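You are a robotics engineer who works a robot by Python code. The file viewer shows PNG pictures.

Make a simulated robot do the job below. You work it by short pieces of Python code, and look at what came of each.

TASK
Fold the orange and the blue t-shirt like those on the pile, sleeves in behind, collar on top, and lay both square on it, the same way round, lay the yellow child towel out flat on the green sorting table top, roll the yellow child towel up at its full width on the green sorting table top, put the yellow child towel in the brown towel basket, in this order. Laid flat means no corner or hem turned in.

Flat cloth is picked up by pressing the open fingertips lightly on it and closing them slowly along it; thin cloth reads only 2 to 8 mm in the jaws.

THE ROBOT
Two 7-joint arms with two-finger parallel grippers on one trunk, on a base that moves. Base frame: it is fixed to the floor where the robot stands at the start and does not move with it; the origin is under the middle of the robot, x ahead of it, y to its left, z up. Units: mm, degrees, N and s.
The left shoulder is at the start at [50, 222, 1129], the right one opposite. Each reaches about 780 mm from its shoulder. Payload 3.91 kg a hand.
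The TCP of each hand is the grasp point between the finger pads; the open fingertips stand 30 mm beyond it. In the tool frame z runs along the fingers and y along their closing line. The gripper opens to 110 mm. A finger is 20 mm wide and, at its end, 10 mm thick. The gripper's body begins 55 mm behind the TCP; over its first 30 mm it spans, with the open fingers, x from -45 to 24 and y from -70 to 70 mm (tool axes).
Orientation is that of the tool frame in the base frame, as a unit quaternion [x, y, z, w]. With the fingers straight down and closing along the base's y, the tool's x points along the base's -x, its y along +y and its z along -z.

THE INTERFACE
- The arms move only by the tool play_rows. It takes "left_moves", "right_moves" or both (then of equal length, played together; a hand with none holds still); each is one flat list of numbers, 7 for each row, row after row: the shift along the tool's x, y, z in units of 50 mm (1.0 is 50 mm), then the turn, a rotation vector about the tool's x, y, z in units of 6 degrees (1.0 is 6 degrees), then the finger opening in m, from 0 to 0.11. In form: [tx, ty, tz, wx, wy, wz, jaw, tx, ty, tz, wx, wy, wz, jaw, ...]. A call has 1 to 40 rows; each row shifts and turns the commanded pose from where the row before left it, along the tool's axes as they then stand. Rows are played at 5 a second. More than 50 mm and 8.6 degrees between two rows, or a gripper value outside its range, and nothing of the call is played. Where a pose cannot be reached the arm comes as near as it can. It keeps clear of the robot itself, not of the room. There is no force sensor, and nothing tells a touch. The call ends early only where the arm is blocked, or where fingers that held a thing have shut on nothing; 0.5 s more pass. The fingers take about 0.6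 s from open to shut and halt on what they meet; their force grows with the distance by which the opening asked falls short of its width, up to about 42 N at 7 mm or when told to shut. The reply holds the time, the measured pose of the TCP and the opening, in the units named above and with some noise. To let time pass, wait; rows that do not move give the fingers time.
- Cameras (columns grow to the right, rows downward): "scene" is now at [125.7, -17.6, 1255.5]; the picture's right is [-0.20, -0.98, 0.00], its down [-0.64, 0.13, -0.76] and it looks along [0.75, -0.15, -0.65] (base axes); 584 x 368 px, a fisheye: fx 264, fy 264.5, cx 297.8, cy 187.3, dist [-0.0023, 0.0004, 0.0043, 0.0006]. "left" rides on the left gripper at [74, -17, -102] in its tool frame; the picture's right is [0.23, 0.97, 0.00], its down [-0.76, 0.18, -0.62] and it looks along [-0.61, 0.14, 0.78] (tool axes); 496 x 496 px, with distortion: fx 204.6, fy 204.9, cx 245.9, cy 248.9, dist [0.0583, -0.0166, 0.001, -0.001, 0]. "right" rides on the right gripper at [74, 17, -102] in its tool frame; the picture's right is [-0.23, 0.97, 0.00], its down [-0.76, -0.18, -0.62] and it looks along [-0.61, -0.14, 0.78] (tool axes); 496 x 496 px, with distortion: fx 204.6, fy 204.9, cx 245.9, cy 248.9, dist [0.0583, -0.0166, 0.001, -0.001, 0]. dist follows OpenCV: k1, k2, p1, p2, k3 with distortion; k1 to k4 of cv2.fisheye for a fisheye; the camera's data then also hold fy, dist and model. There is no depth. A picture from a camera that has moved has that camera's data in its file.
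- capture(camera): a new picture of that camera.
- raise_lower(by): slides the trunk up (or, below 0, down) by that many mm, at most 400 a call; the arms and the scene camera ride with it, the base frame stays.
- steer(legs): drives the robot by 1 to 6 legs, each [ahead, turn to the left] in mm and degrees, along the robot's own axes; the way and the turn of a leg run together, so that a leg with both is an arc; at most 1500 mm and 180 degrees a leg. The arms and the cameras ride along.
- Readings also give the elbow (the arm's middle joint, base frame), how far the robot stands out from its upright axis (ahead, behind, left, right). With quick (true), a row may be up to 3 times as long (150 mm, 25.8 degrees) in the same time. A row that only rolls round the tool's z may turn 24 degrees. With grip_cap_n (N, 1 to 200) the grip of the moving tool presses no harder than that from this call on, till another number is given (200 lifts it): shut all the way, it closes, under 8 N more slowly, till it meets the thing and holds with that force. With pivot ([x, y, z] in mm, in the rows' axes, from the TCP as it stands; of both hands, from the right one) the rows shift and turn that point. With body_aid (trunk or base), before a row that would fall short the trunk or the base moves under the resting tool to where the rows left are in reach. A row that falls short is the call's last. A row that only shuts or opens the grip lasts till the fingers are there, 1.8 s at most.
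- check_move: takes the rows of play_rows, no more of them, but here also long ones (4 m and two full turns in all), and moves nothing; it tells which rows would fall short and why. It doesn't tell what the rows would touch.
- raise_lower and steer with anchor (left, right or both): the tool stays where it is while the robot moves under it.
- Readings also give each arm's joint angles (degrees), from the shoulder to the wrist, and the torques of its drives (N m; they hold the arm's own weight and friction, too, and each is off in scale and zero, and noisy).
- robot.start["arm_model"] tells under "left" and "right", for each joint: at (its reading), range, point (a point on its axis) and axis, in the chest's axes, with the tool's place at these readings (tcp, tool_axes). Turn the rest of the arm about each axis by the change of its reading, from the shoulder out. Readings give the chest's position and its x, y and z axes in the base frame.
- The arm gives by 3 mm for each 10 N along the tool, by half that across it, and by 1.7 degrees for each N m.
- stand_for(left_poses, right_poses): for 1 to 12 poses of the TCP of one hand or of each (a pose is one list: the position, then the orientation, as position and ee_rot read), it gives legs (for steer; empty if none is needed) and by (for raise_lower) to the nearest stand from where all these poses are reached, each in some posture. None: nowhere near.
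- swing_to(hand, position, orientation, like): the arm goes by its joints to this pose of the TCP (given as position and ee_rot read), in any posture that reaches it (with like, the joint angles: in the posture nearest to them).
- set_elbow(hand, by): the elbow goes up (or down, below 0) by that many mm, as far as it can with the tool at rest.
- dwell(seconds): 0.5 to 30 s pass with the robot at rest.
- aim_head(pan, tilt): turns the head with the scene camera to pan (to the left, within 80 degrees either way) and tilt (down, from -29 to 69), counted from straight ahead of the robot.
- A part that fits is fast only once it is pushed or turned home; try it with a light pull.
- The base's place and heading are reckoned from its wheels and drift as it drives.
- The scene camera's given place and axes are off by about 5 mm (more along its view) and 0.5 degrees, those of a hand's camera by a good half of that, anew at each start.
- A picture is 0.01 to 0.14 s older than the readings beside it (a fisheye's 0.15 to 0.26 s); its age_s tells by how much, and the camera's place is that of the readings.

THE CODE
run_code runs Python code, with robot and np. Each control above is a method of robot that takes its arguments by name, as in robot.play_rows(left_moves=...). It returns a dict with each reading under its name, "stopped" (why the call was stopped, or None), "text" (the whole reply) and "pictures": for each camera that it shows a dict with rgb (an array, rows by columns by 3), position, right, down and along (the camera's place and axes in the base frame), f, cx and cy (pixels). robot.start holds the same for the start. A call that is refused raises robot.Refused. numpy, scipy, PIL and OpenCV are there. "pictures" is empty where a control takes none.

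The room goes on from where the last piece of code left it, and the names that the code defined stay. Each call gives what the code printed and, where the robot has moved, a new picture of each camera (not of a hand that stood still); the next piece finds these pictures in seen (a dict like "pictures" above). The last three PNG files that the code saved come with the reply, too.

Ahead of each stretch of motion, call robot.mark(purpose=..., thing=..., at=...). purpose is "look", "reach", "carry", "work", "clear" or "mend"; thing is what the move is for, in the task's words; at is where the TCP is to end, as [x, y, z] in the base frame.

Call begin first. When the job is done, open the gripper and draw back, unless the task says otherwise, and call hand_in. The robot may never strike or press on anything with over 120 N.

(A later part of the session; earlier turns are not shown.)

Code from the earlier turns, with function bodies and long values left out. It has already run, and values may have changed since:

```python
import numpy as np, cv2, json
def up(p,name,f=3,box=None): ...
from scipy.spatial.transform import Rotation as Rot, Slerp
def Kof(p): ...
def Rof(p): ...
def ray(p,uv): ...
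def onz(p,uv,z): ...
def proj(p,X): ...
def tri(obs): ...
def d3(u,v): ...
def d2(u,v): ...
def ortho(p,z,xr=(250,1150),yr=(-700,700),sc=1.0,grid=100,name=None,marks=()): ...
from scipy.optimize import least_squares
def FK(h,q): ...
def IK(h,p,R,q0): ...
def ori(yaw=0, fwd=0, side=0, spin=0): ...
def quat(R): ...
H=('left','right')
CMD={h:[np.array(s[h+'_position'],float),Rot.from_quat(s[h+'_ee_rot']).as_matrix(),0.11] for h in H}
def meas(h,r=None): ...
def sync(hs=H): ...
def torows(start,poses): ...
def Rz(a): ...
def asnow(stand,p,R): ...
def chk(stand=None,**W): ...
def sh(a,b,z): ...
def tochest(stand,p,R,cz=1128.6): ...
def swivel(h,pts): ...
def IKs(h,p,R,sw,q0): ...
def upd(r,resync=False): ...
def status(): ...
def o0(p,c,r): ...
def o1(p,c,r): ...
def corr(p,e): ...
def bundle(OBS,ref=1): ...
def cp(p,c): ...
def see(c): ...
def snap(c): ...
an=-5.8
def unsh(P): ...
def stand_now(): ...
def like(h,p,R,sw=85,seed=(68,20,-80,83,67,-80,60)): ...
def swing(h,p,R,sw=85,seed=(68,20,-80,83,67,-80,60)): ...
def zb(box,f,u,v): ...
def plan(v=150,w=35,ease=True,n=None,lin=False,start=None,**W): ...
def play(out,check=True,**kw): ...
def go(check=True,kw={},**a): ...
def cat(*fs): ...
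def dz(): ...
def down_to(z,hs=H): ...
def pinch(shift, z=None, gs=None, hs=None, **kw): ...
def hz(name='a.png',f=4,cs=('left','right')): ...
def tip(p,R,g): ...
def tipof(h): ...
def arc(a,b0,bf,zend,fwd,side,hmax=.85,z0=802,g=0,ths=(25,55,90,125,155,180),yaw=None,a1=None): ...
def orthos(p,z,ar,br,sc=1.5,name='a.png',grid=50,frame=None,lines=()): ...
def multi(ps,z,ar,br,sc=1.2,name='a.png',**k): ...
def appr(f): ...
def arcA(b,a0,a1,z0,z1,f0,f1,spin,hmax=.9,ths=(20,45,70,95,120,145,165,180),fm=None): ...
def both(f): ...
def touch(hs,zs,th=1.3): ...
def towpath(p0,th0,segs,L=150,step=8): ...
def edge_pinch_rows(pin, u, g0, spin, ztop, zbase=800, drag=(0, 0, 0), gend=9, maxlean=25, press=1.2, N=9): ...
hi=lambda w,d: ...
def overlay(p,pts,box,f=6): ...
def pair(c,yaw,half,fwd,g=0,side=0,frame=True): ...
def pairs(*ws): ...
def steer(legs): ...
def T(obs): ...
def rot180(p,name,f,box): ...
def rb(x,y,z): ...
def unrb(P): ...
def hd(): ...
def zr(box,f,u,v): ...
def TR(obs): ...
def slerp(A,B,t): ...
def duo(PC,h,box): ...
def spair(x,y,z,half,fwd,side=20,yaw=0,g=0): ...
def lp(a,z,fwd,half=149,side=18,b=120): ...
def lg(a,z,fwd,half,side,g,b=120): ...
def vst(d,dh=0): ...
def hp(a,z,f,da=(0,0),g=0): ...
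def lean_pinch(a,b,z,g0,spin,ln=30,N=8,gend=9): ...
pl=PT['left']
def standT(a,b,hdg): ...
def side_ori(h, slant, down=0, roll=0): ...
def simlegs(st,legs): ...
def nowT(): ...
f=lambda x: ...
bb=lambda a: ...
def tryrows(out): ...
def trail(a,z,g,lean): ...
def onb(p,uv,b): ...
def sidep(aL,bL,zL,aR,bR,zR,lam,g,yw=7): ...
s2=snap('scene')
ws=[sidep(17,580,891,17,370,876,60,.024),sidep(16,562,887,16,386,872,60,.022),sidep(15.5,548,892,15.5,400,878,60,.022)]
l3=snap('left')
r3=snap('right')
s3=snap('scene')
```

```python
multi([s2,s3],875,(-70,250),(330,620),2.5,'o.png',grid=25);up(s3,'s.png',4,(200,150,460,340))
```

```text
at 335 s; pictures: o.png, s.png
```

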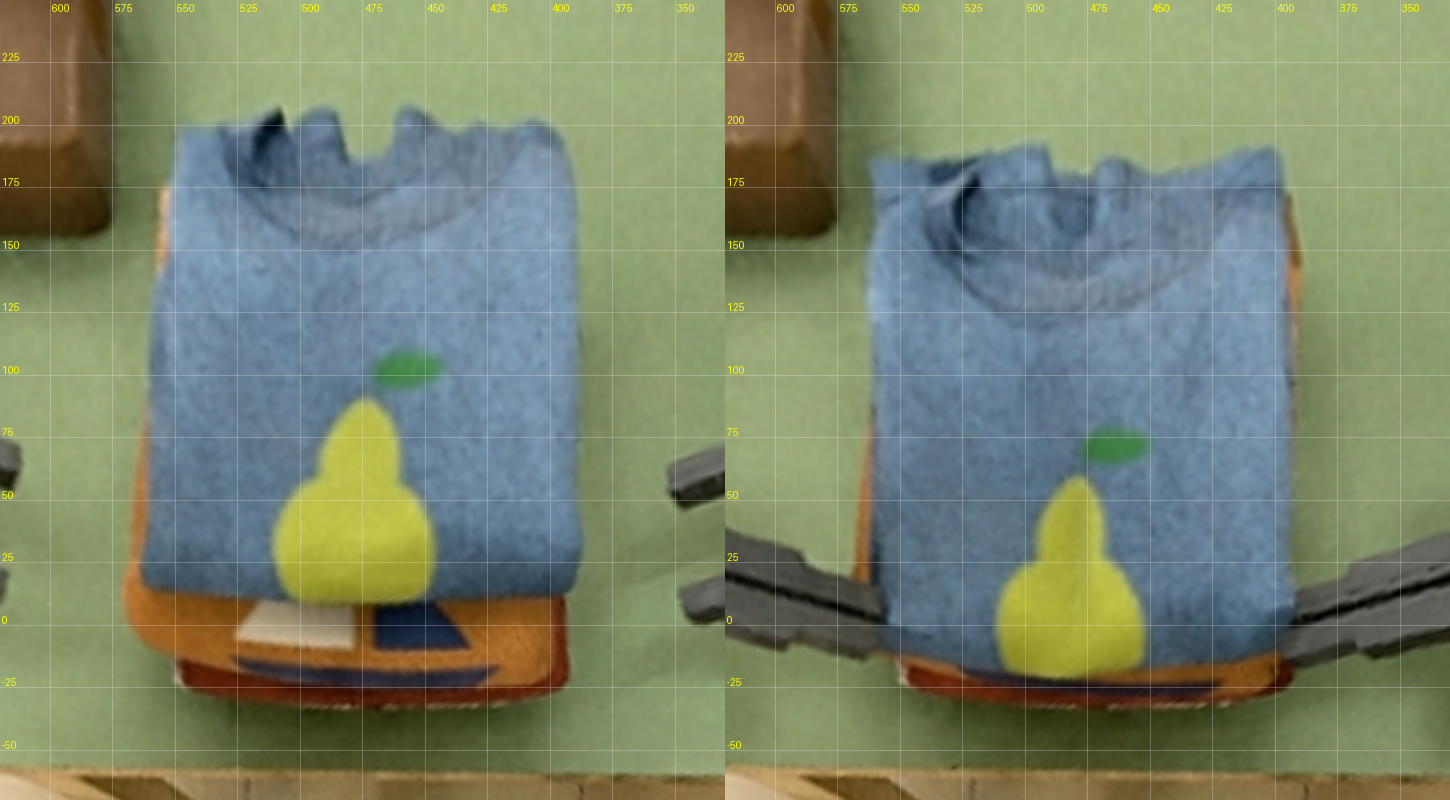

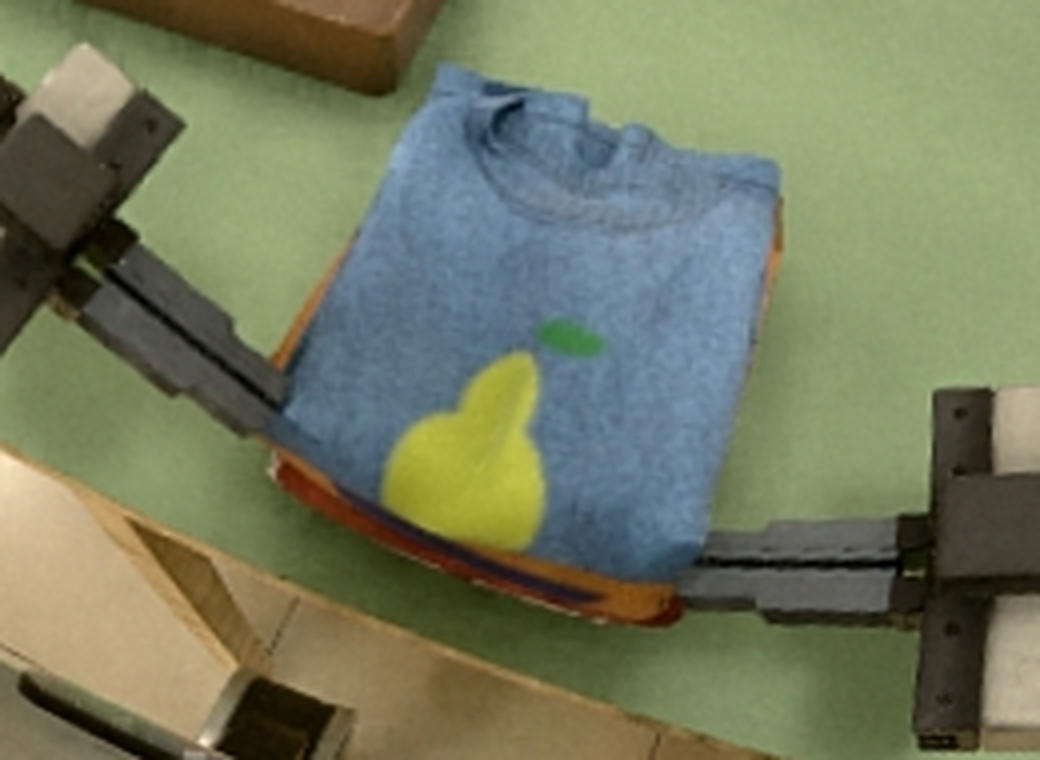

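```python
def tow_ori(h,slant,down,roll=0,yaw=None):
    # camera below; fingers point ahead turned inward by slant and down; roll about b turns 'up' toward +a
    s=-1 if h=='left' else 1
    return Rz(an if yaw is None else yaw)@Rot.from_euler('y',roll,degrees=True).as_matrix()@ori(s*slant,90-down,0,0)
for h in H: print(np.degrees(Rot.from_matrix(CMD[h][1].T@tow_ori(h,60,20)).magnitude()))
A1=dict(v=25,**pairs(sidep(-6,553,895,-6,392,885,60,0),sidep(-6,554,894,-6,391,884,60,.018),sidep(-6,575,899,-6,370,889,60,.018)))
cb=nowT()[1]
B1_=dict(v=170,w=45,left=[tip(sh(15,598,935),tow_ori('left',88,28),.025),tip(sh(135,cb+185,1020),tow_ori('left',60,20),.035)],right=[tip(sh(15,335,930),tow_ori('right',88,28),.025),tip(sh(135,cb-185,1020),tow_ori('right',60,20),.035)])
o=cat(A1,B1_);print(tryrows(o))
robot.mark(purpose="clear",thing="blue t-shirt",at=list(sh(135,cb+185,1020)))
play(o);status()
l4=snap('left');r4=snap('right');s4=snap('scene')
multi([s4],875,(-70,250),(330,620),2.5,'o.png',grid=25);up(s4,'s.png',2)
```

```text
38.281832471312825
38.28183247131284
every row is in reach
left [570.0, 351.2, 1029.7] cmd [ 571.4  351.6 1030.3] gap 34.3 q [81.4, 97.4, -90.0, 134.8, 142.4, -25.9, -63.1] elb [274.0, 694.0, 1130.0] tq [4.55, 2.21, 6.23, 0.85, 0.23, 0.5, -0.02]
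right [528.2, -64.2, 1030.4] cmd [ 529.1  -65.1 1030.3] gap 34.1 q [75.0, 99.5, -84.1, 135.4, 144.8, -25.6, -65.2] elb [170.0, -340.0, 1137.0] tq [3.17, 2.33, 5.21, 0.43, 0.36, 0.37, 0.05]
t 341.9 base [194.2, 179.1, -5.5] chest [195.6, 179.3, 1127.6] head [21.6, 52.4]
at 342 s; pictures: scene, right, left, o.png, s.png
```

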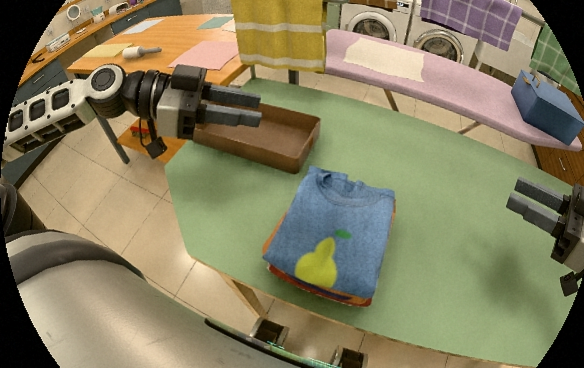

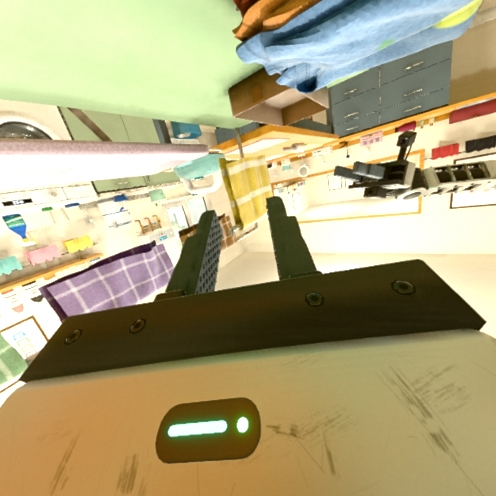

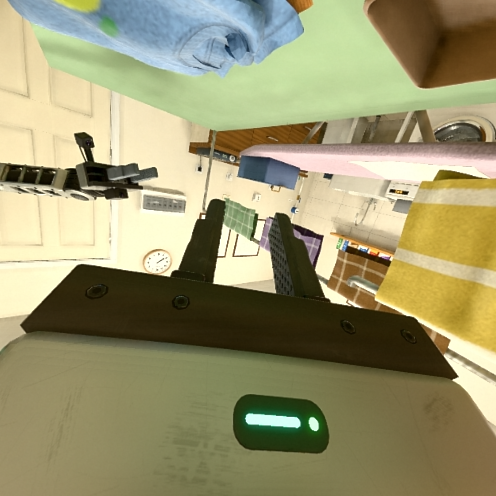

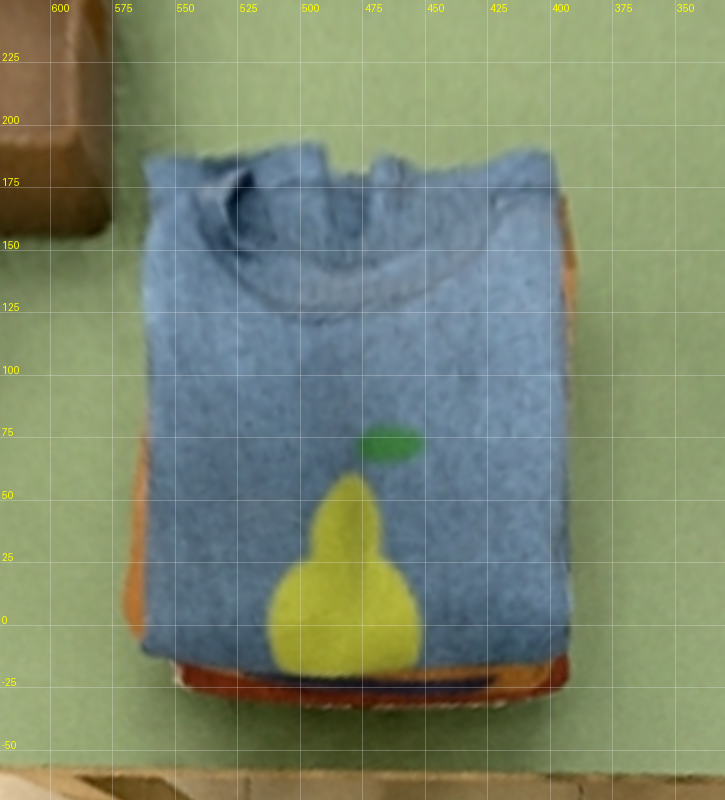

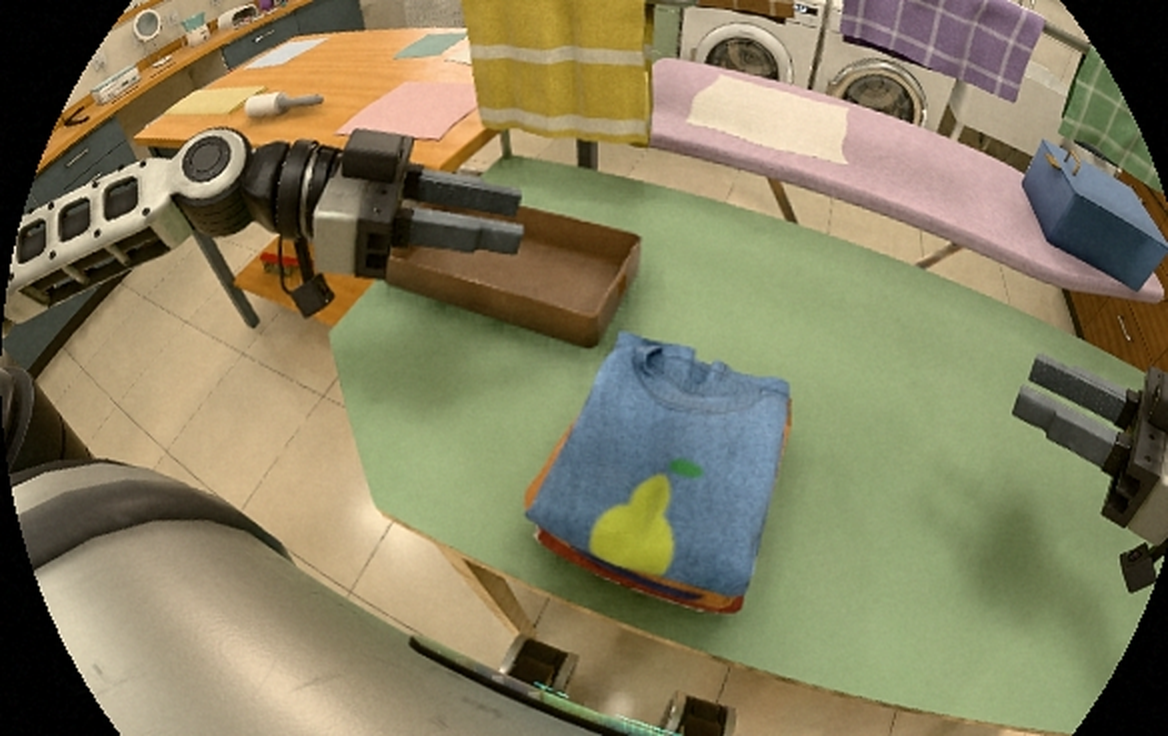

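```python
rot180(l4,'l.png',4,(320,140,496,380));rot180(r4,'r.png',8,(200,120,320,260));up(s2,'s.png',5,(170,0,350,130))
```

```text
at 342 s; pictures: l.png, r.png, s.png
```

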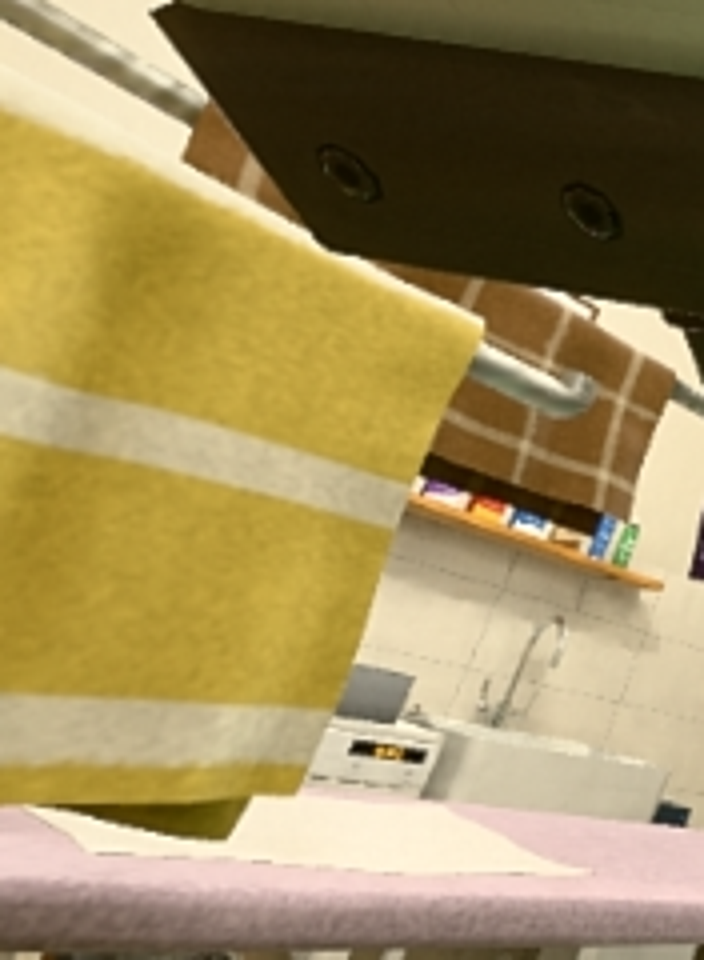

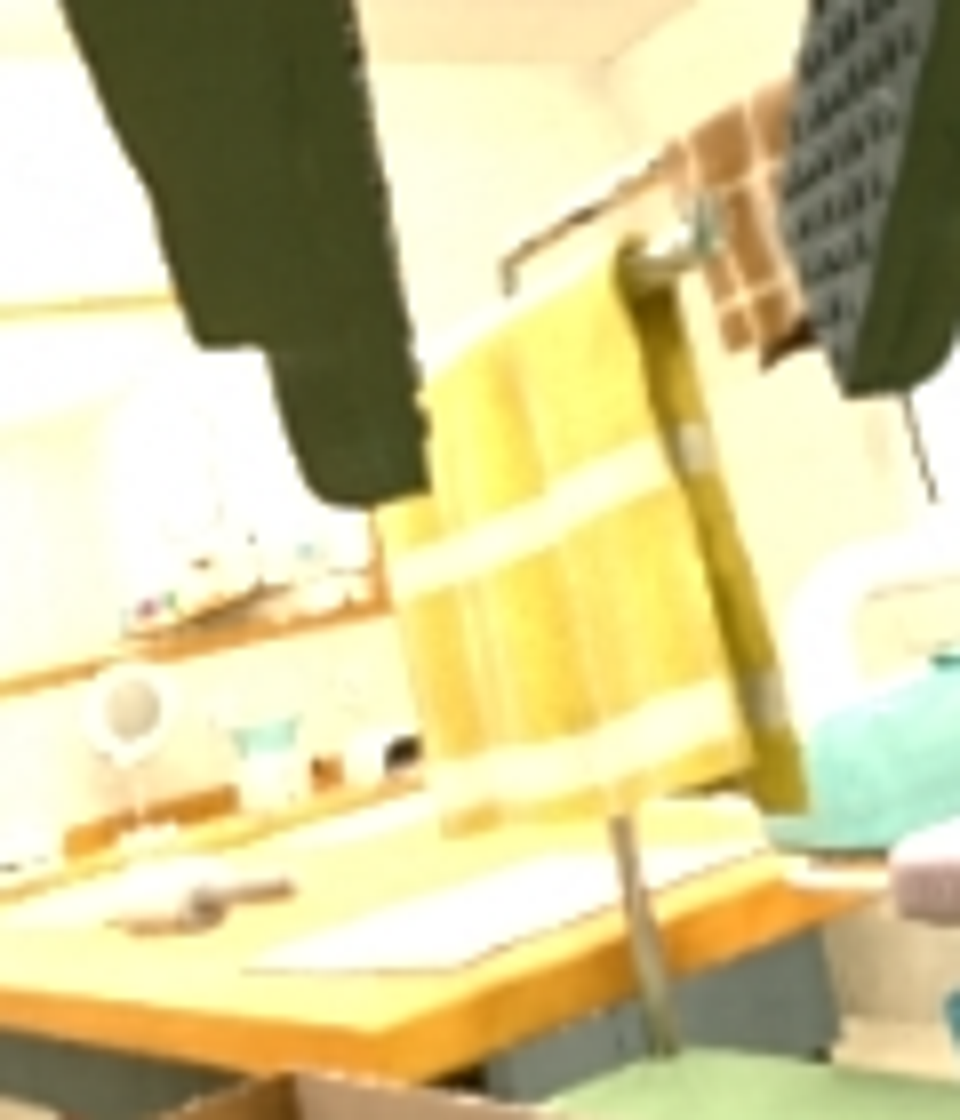

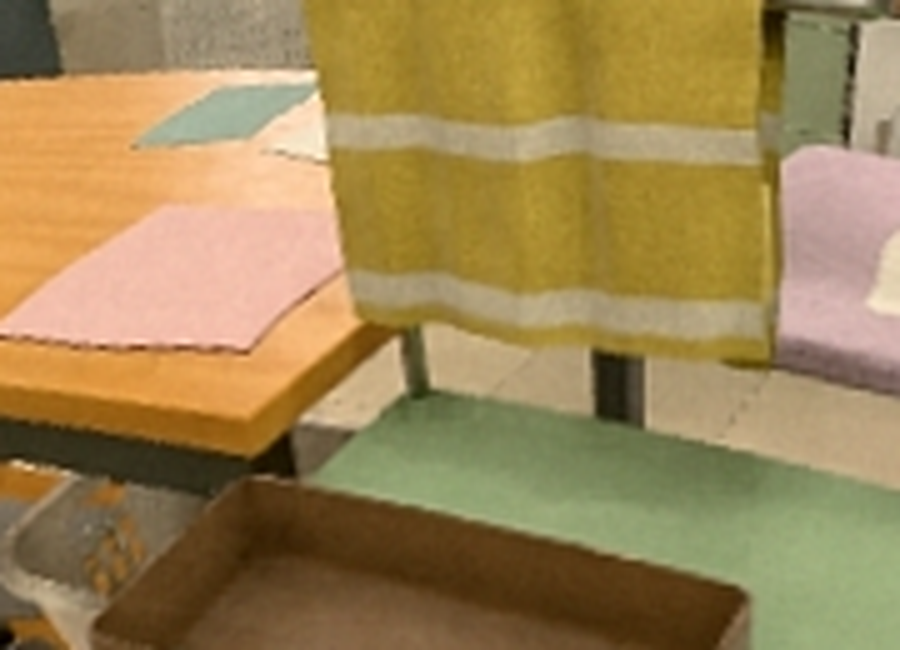

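```python
bl=(320,140,496,380);br=(200,120,320,260);bs=(170,0)
Lp=lambda u,v:(l4,zr(bl,4,u,v));Rp=lambda u,v:(r4,zr(br,8,u,v));Sp=lambda u,v:(s2,zb(bs,5,u,v))
print('FR',T([Lp(302,794),Rp(752,768),Sp(770,357)]))
print('BR',T([Lp(228,840),Rp(808,812),Sp(774,366)]))
print('FL',T([Rp(443,836),Sp(357,321)]))
print('topR',T([Lp(484,325),Rp(622,245)]))
print('stripe R',T([Lp(402,505),Rp(668,458),Sp(758,147)]),'stripe L',T([Rp(394,583),Sp(328,133)]))
print('bracket',T([Lp(570,402),Rp(695,258)]))
print('orange table',T([Rp(372,1033),Sp(248,422)]),T([Rp(372,1033),Sp(248,422),(pl,zb((0,0),2,722,268))]))
print('basket far left',T([Rp(292,1075),Sp(258,477)]))
```

```text
FR (array([425.9, 619.5, 941. ]), [3.0, 5.6, 3.0])
BR (array([451.8, 625.6, 921. ]), [1.8, 5.8, 4.7])
FL (array([426. , 850.9, 921.6]), [2.0, 2.0])
topR (array([ 429. ,  633.5, 1130.6]), [3.6, 3.6])
stripe R (array([ 427.7,  631.6, 1048.4]), [3.6, 4.4, 1.3]) stripe L (array([ 425.8,  855.2, 1032.4]), [2.5, 2.5])
bracket (array([ 427.5,  591.4, 1114.8]), [5.9, 5.9])
orange table (array([419.9, 937.5, 842.9]), [4.0, 4.0]) (array([409. , 922.9, 842.4]), [1.2, 12.4, 13.0])
basket far left (array([357.8, 885.5, 849.9]), [5.0, 5.0])
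at 342 s; pictures: none, as the robot has not moved
```

```python
goal=np.array([-256,735,0.])
GL=lambda db,g,sl=60:tip(sh(426,826+db,938),tow_ori('left',sl,20),g)
GR=lambda db,g,sl=60:tip(sh(426,645-db,957),tow_ori('right',sl,20),g)
t=chk(standT(*goal),left=[GL(70,.035),GL(0,.035)],right=[GR(70,.035),GR(0,.035)]);print(t)
print(chk(standT(*goal),left=[GL(70,.035,70),GL(0,.035,70)],right=[GR(70,.035,70),GR(0,.035,70)]))
assert 'every row' in t
st0=nowT()
f=lambda x:simlegs(st0,[(-125,0),(0,x[0]),(x[1],0),(145,goal[2]-st0[2]-x[0])])[:2]-goal[:2]
x=least_squares(f,[85,200]).x;legs=[[-125,0],[0,round(x[0],1)],[round(x[1]),0],[145,round(goal[2]-st0[2]-x[0],1)]];print(legs,simlegs(st0,legs))
robot.mark(purpose="reach",thing="yellow child towel",at=list(sh(426,826,938)))
r=upd(robot.aim_head(pan=0,tilt=33));print(r['head pan, tilt'])
steer([[float(a),float(b)] for a,b in legs]);print(nowT());status()
l5=snap('left');r5=snap('right');s5=snap('scene');up(s5,'s.png',2)
multi([s5],800,(-100,620),(300,1150),1.2,'o.png')
```

```text
every row is in reach
every row is in reach
[[-125, 0], [0, np.float64(87.1)], [207, 0], [145, np.float64(-87.4)]] [-256.2  734.6   -0. ]
[0.0, 33.1]
STOPPED: stopped in leg 4: the robot was blocked (the scanner: something stands in the base's way); the commanded pose is now the measured one
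['robot x, y, heading: [129.6, 465.5, 32.6]', "stopped in leg 4: the robot was blocked (the scanner: something stands in the base's way); the commanded pose is now the measured one"]
[-328.9  715.    38.4]
left [320.6, 830.9, 1029.8] cmd [ 320.6  830.9 1029.8] gap 34.3 q [81.3, 97.3, -89.9, 134.7, 142.4, -25.9, -63.1] elb [-124.0, 919.0, 1130.0] tq [4.84, 1.53, 6.46, 0.6, 0.22, 0.4, 0.03]
right [542.8, 477.6, 1030.1] cmd [ 542.8  477.6 1030.1] gap 34.1 q [74.9, 99.5, -84.0, 135.4, 144.8, -25.5, -65.2] elb [430.0, 40.0, 1137.0] tq [3.42, 2.38, 5.11, 0.37, 0.34, 0.35, 0.02]
t 355.9 base [129.6, 465.5, 32.6] chest [130.7, 464.6, 1127.7] head [0.0, 33.1]
at 356 s; pictures: scene, right, left, s.png, o.png
```

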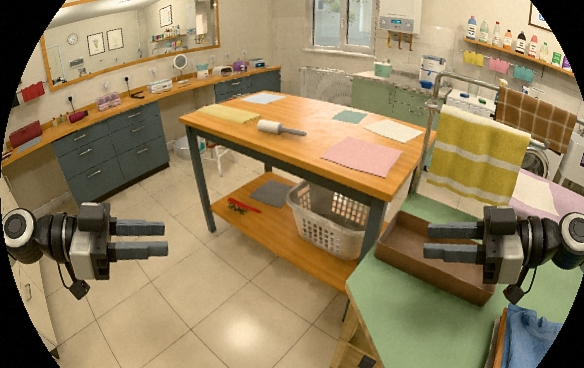

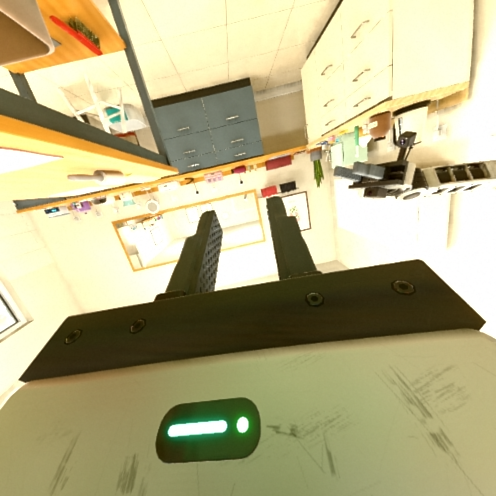

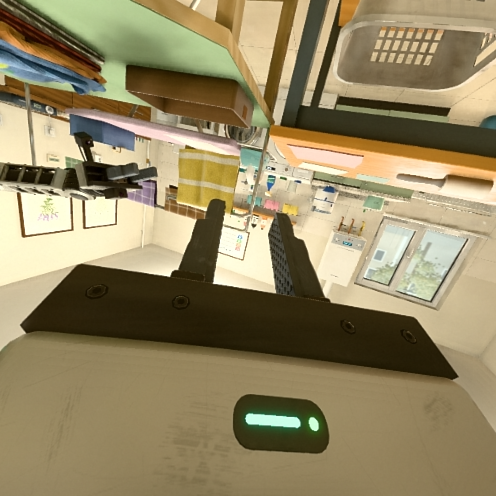

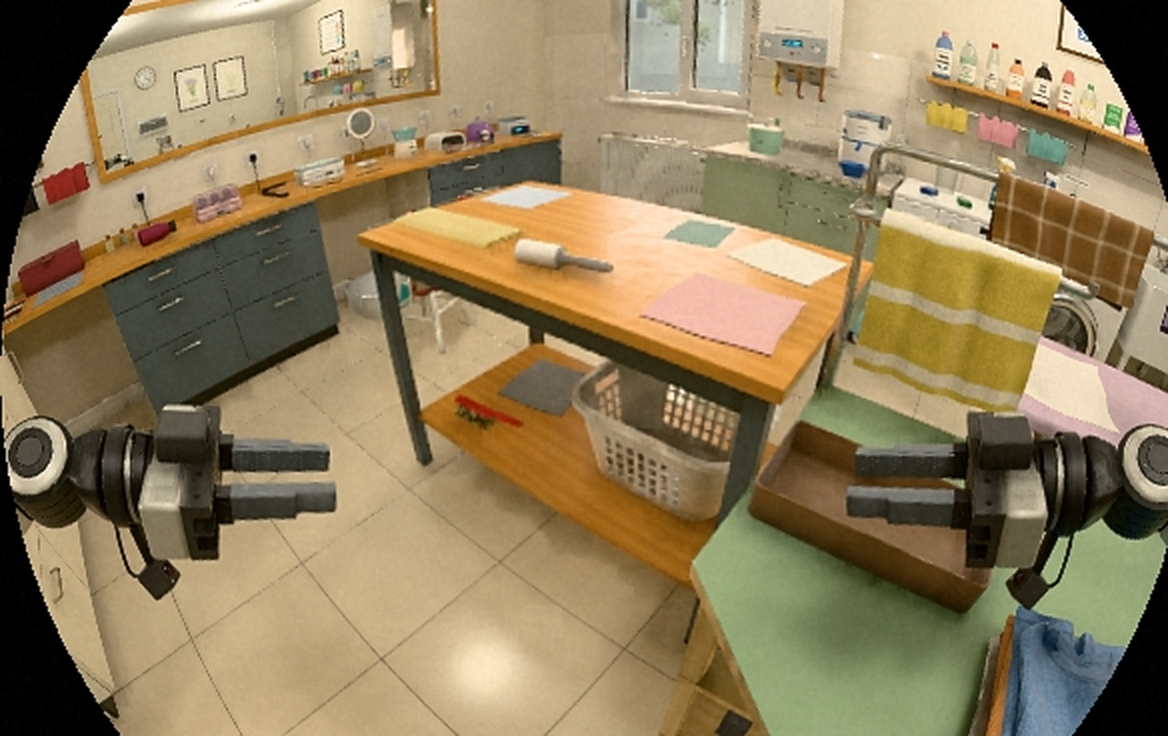

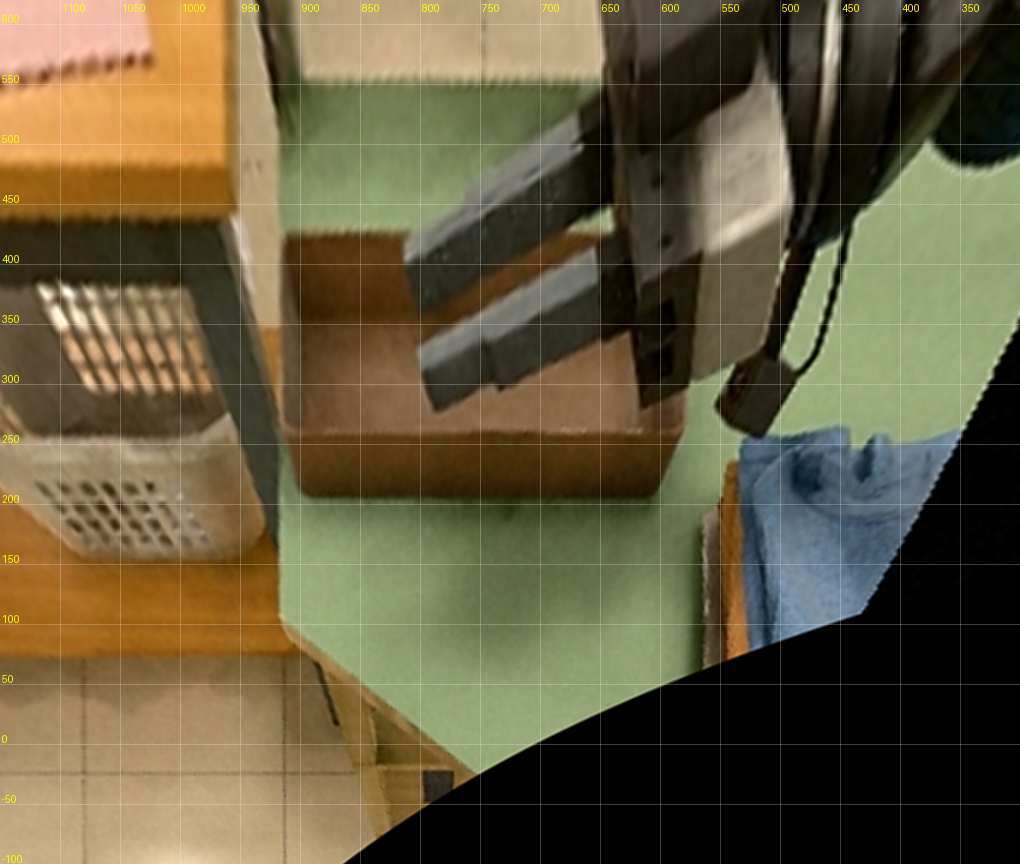

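```python
robot.mark(purpose="reach",thing="yellow child towel",at=list(sh(426,826,938)))
steer([[0,-37.0],[45,0]]);print(nowT());status()
l5=snap('left');r5=snap('right');s5=snap('scene');up(s5,'s.png',2)
multi([s5],800,(-100,620),(300,1150),1.2,'o.png')
```

```text
STOPPED: stopped in leg 2: the robot was blocked (the scanner: something stands in the base's way); the commanded pose is now the measured one
['robot x, y, heading: [127.4, 465.3, -4.5]', "stopped in leg 2: the robot was blocked (the scanner: something stands in the base's way); the commanded pose is now the measured one"]
[-328.9  714.9    1.3]
left [503.6, 641.6, 1029.7] cmd [ 503.6  641.6 1029.7] gap 34.3 q [81.3, 97.4, -89.9, 134.6, 142.5, -25.9, -63.2] elb [203.0, 980.0, 1130.0] tq [4.88, 1.47, 6.4, 0.65, 0.22, 0.39, 0.03]
right [466.6, 225.4, 1030.2] cmd [ 466.6  225.4 1030.2] gap 34.1 q [74.9, 99.5, -84.0, 135.4, 144.8, -25.5, -65.3] elb [112.0, -55.0, 1137.0] tq [3.46, 2.33, 5.17, 0.33, 0.36, 0.35, -0.02]
t 359.7 base [127.4, 465.3, -4.5] chest [130.7, 464.5, 1127.7] head [0.0, 33.1]
at 360 s; pictures: scene, right, left, s.png, o.png
```

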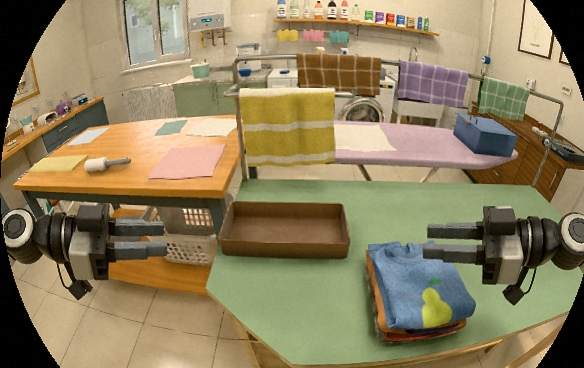

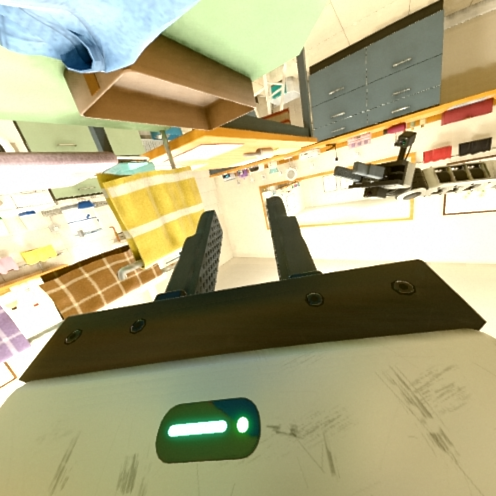

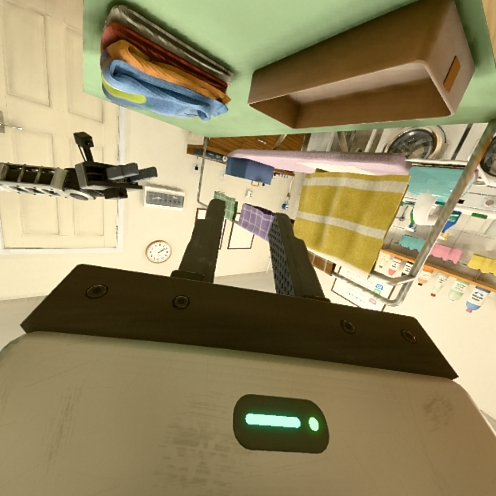

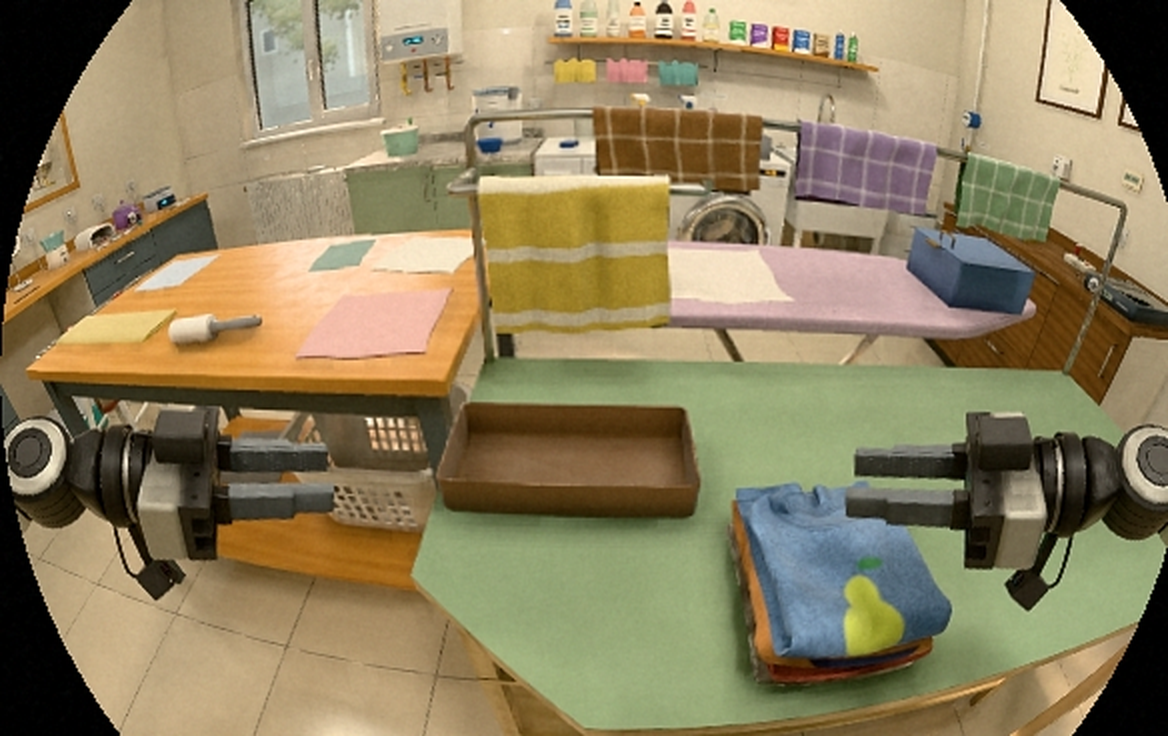

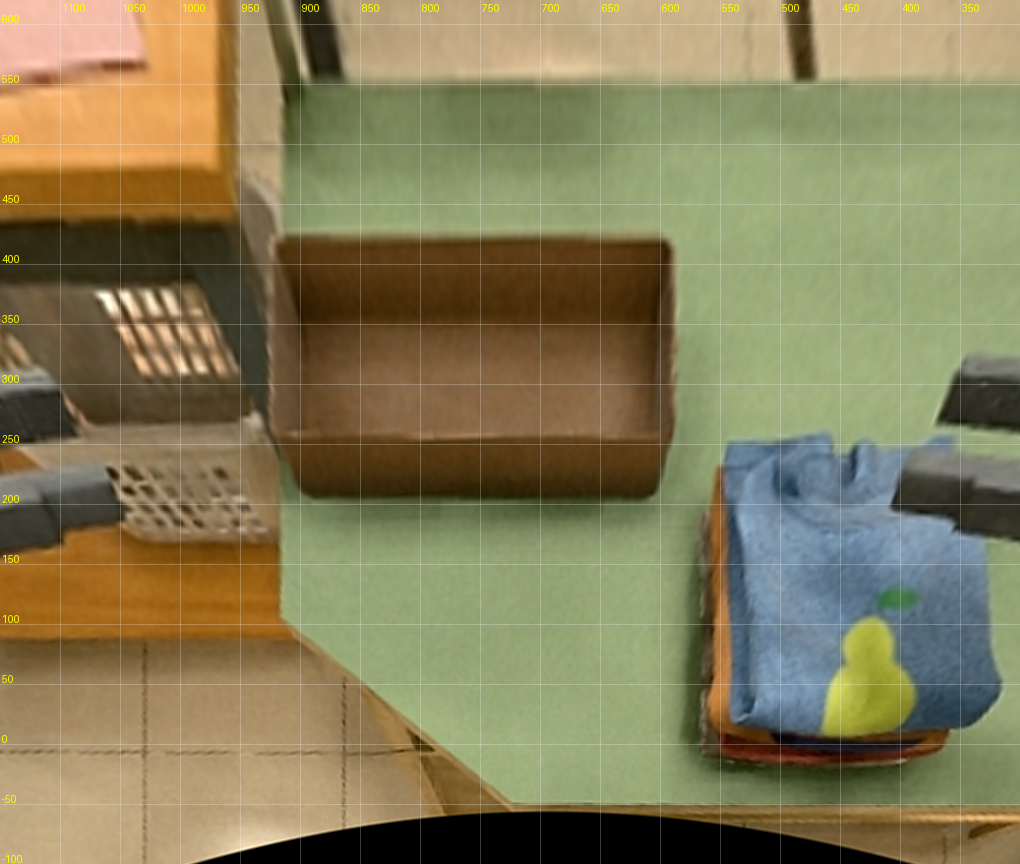

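```python
rot180(l5,'l.png',7,(280,140,430,290));rot180(r5,'r.png',7,(85,150,225,290));up(s5,'s.png',8,(225,75,355,180))
```

```text
at 360 s; pictures: l.png, r.png, s.png
```

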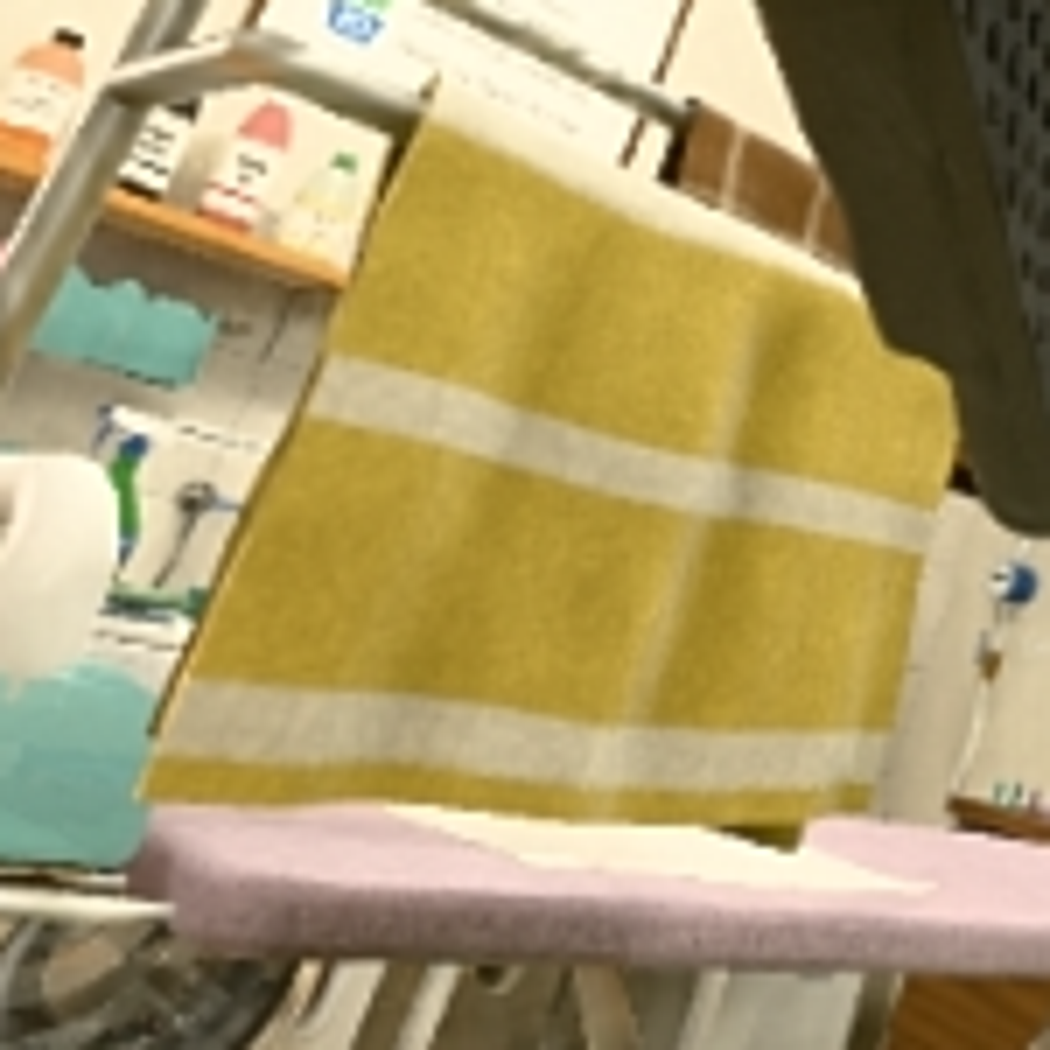

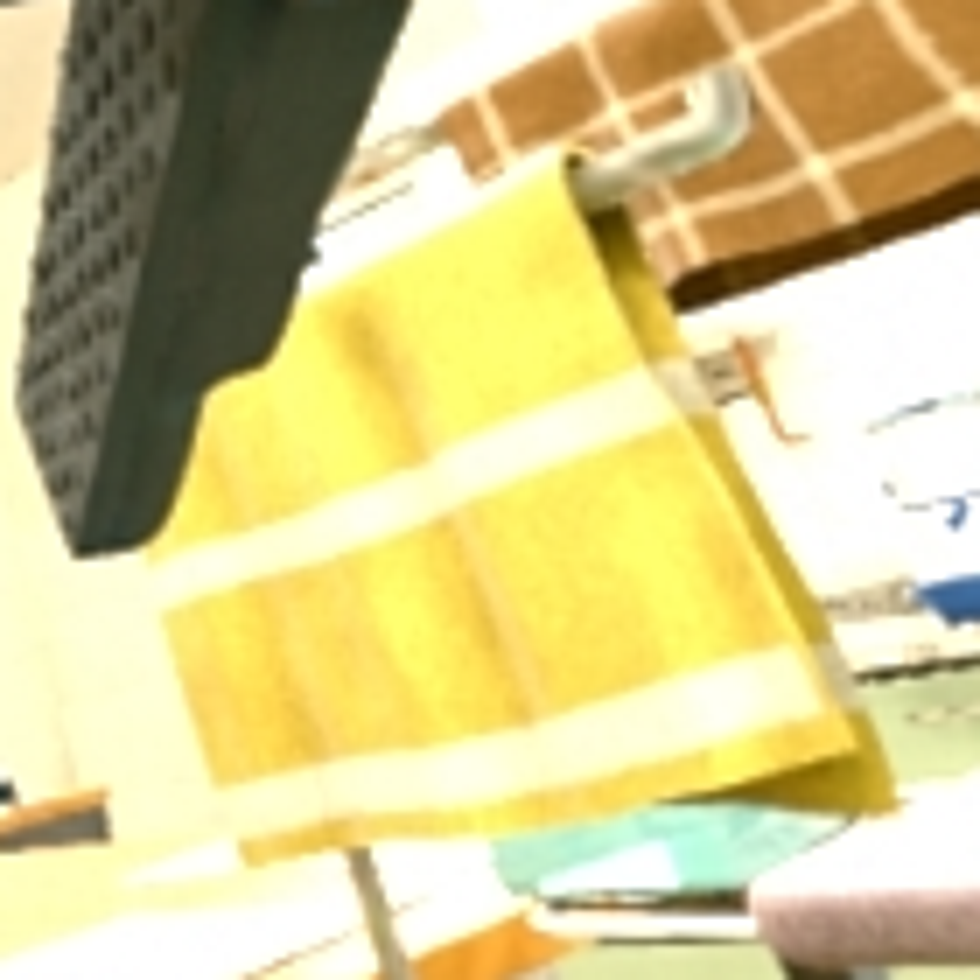

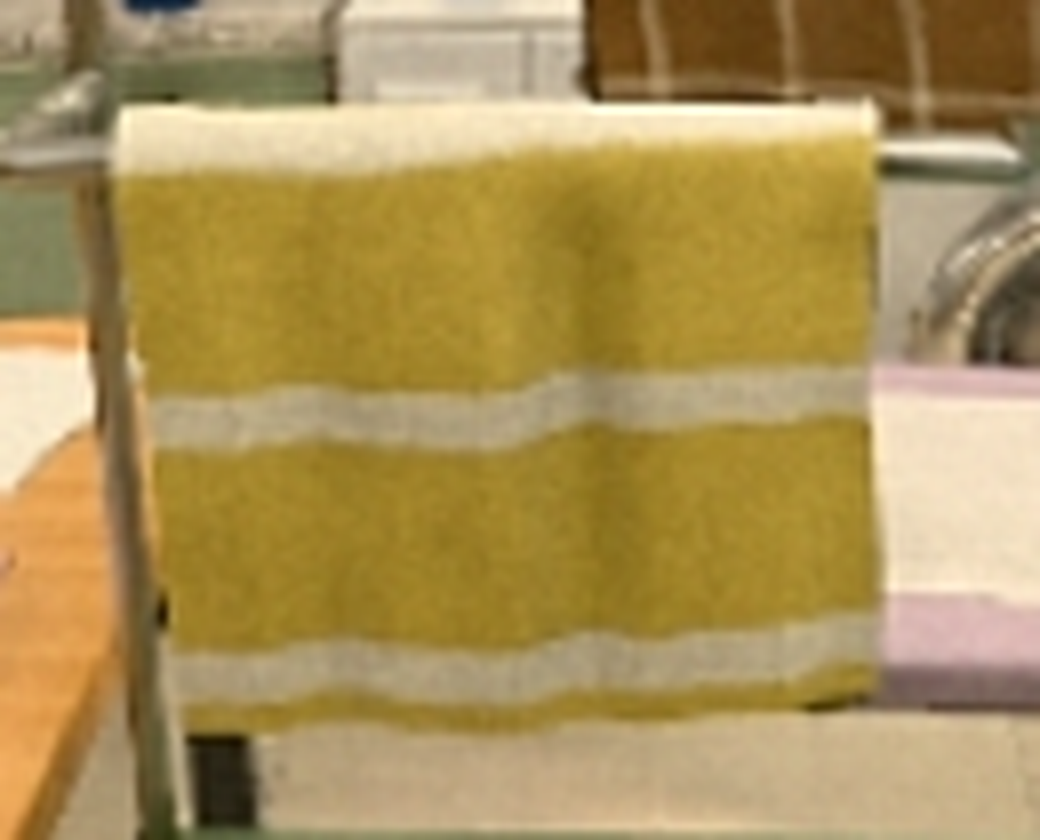

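```python
bl=(280,140,430,290);br=(85,150,225,290);bs=(225,75)
Lp=lambda u,v:(l5,zr(bl,7,u,v));Rp=lambda u,v:(r5,zr(br,7,u,v));Sp=lambda u,v:(s5,zb(bs,8,u,v))
print('FR',T([Lp(870,808),Rp(857,748),Sp(880,692)]),T([Lp(870,808),Rp(857,748)]))
print('BR',T([Lp(796,853),Rp(900,806)]))
print('FL',T([Lp(136,798),Rp(247,866),Sp(186,733)]),T([Lp(136,798),Rp(247,866)]))
print('stripeL',T([Lp(316,388),Rp(155,586),Sp(152,424)]),'stripeR',T([Lp(930,533),Rp(662,392),Sp(870,392)]))
for sl in (42,46,50):
    print(sl,chk(left=[tip(sh(370,905,960),tow_ori('left',sl,20),.035),tip(sh(430,832,938),tow_ori('left',sl,20),.035)],right=[tip(sh(370,580,975),tow_ori('right',sl,20),.035),tip(sh(430,652,957),tow_ori('right',sl,20),.035)]))
```

```text
FR (array([419. , 625.1, 941.6]), [3.8, 3.4, 0.5]) (array([419.2, 625.4, 941.7]), [3.6, 3.6])
BR (array([445.1, 632.6, 920.6]), [2.2, 2.2])
FL (array([420.6, 860.1, 921.3]), [3.0, 2.5, 0.8]) (array([421. , 860.6, 921.5]), [2.7, 2.7])
stripeL (array([ 418.5,  863.1, 1034.1]), [2.1, 2.0, 1.9]) stripeR (array([ 419.2,  636.4, 1047.8]), [3.4, 2.3, 1.5])
42 every row is in reach
46 every row is in reach
50 left hand would fall short: row 2 (row 2: the arm is stretched; short by 12.0 mm and 0.0 degrees; the last pose is in reach with the trunk moved by -50.0 mm; with body_aid the robot looks for a place from which the rows are in reach)
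at 360 s; pictures: scene
```

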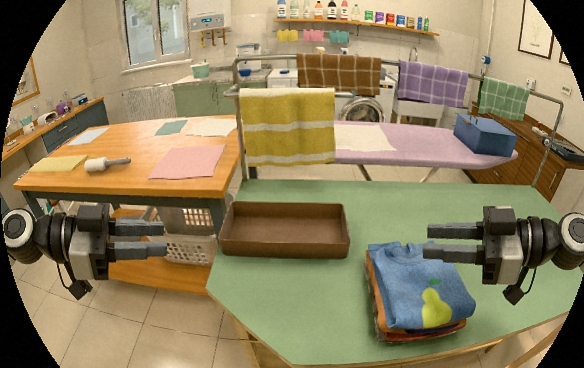

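```python
SLN=45
def TG(h,E,zt,D,off,g,sl=None,down=20):
    sl=SLN if sl is None else sl;s=-1 if h=='left' else 1
    d=np.array([np.cos(np.radians(sl)),s*np.sin(np.radians(sl))]);n=np.array([np.sin(np.radians(sl)),-s*np.cos(np.radians(sl))])
    q=np.array(E)+D*d+off*n
    return tip(sh(q[0],q[1],zt),tow_ori(h,sl,down),g)
EL=(420.6,860.5);ER=(419,625.5)
W=dict(left=[TG('left',EL,975,-110,-5,.034),TG('left',EL,942,-28,-11,.034)],right=[TG('right',ER,995,-110,-5,.034),TG('right',ER,961,-28,-11,.034)])
robot.mark(purpose="reach",thing="yellow child towel",at=list(sh(428,837,934)))
go(v=170,**W);dz()
l6=snap('left');r6=snap('right');s6=snap('scene')
rot180(l6,'l.png',4,(130,110,370,330));rot180(r6,'r.png',4,(126,110,366,330));up(s6,'s.png',4,(170,70,410,250))
```

```text
left cmd [847.1 570.2 952.3] err [-0.3 -0.5 -1.2] gap 34.3 tq [15.35, 0.84, 6.91, 1.59, 0.3, 0.25, -0.05]
right cmd [815.3 273.  971.3] err [-0.4  0.2 -1.1] gap 34.1 tq [15.15, 1.08, 5.69, 1.37, 0.17, 0.6, 0.08]
at 363 s; pictures: scene, right, left, l.png, r.png, s.png
```

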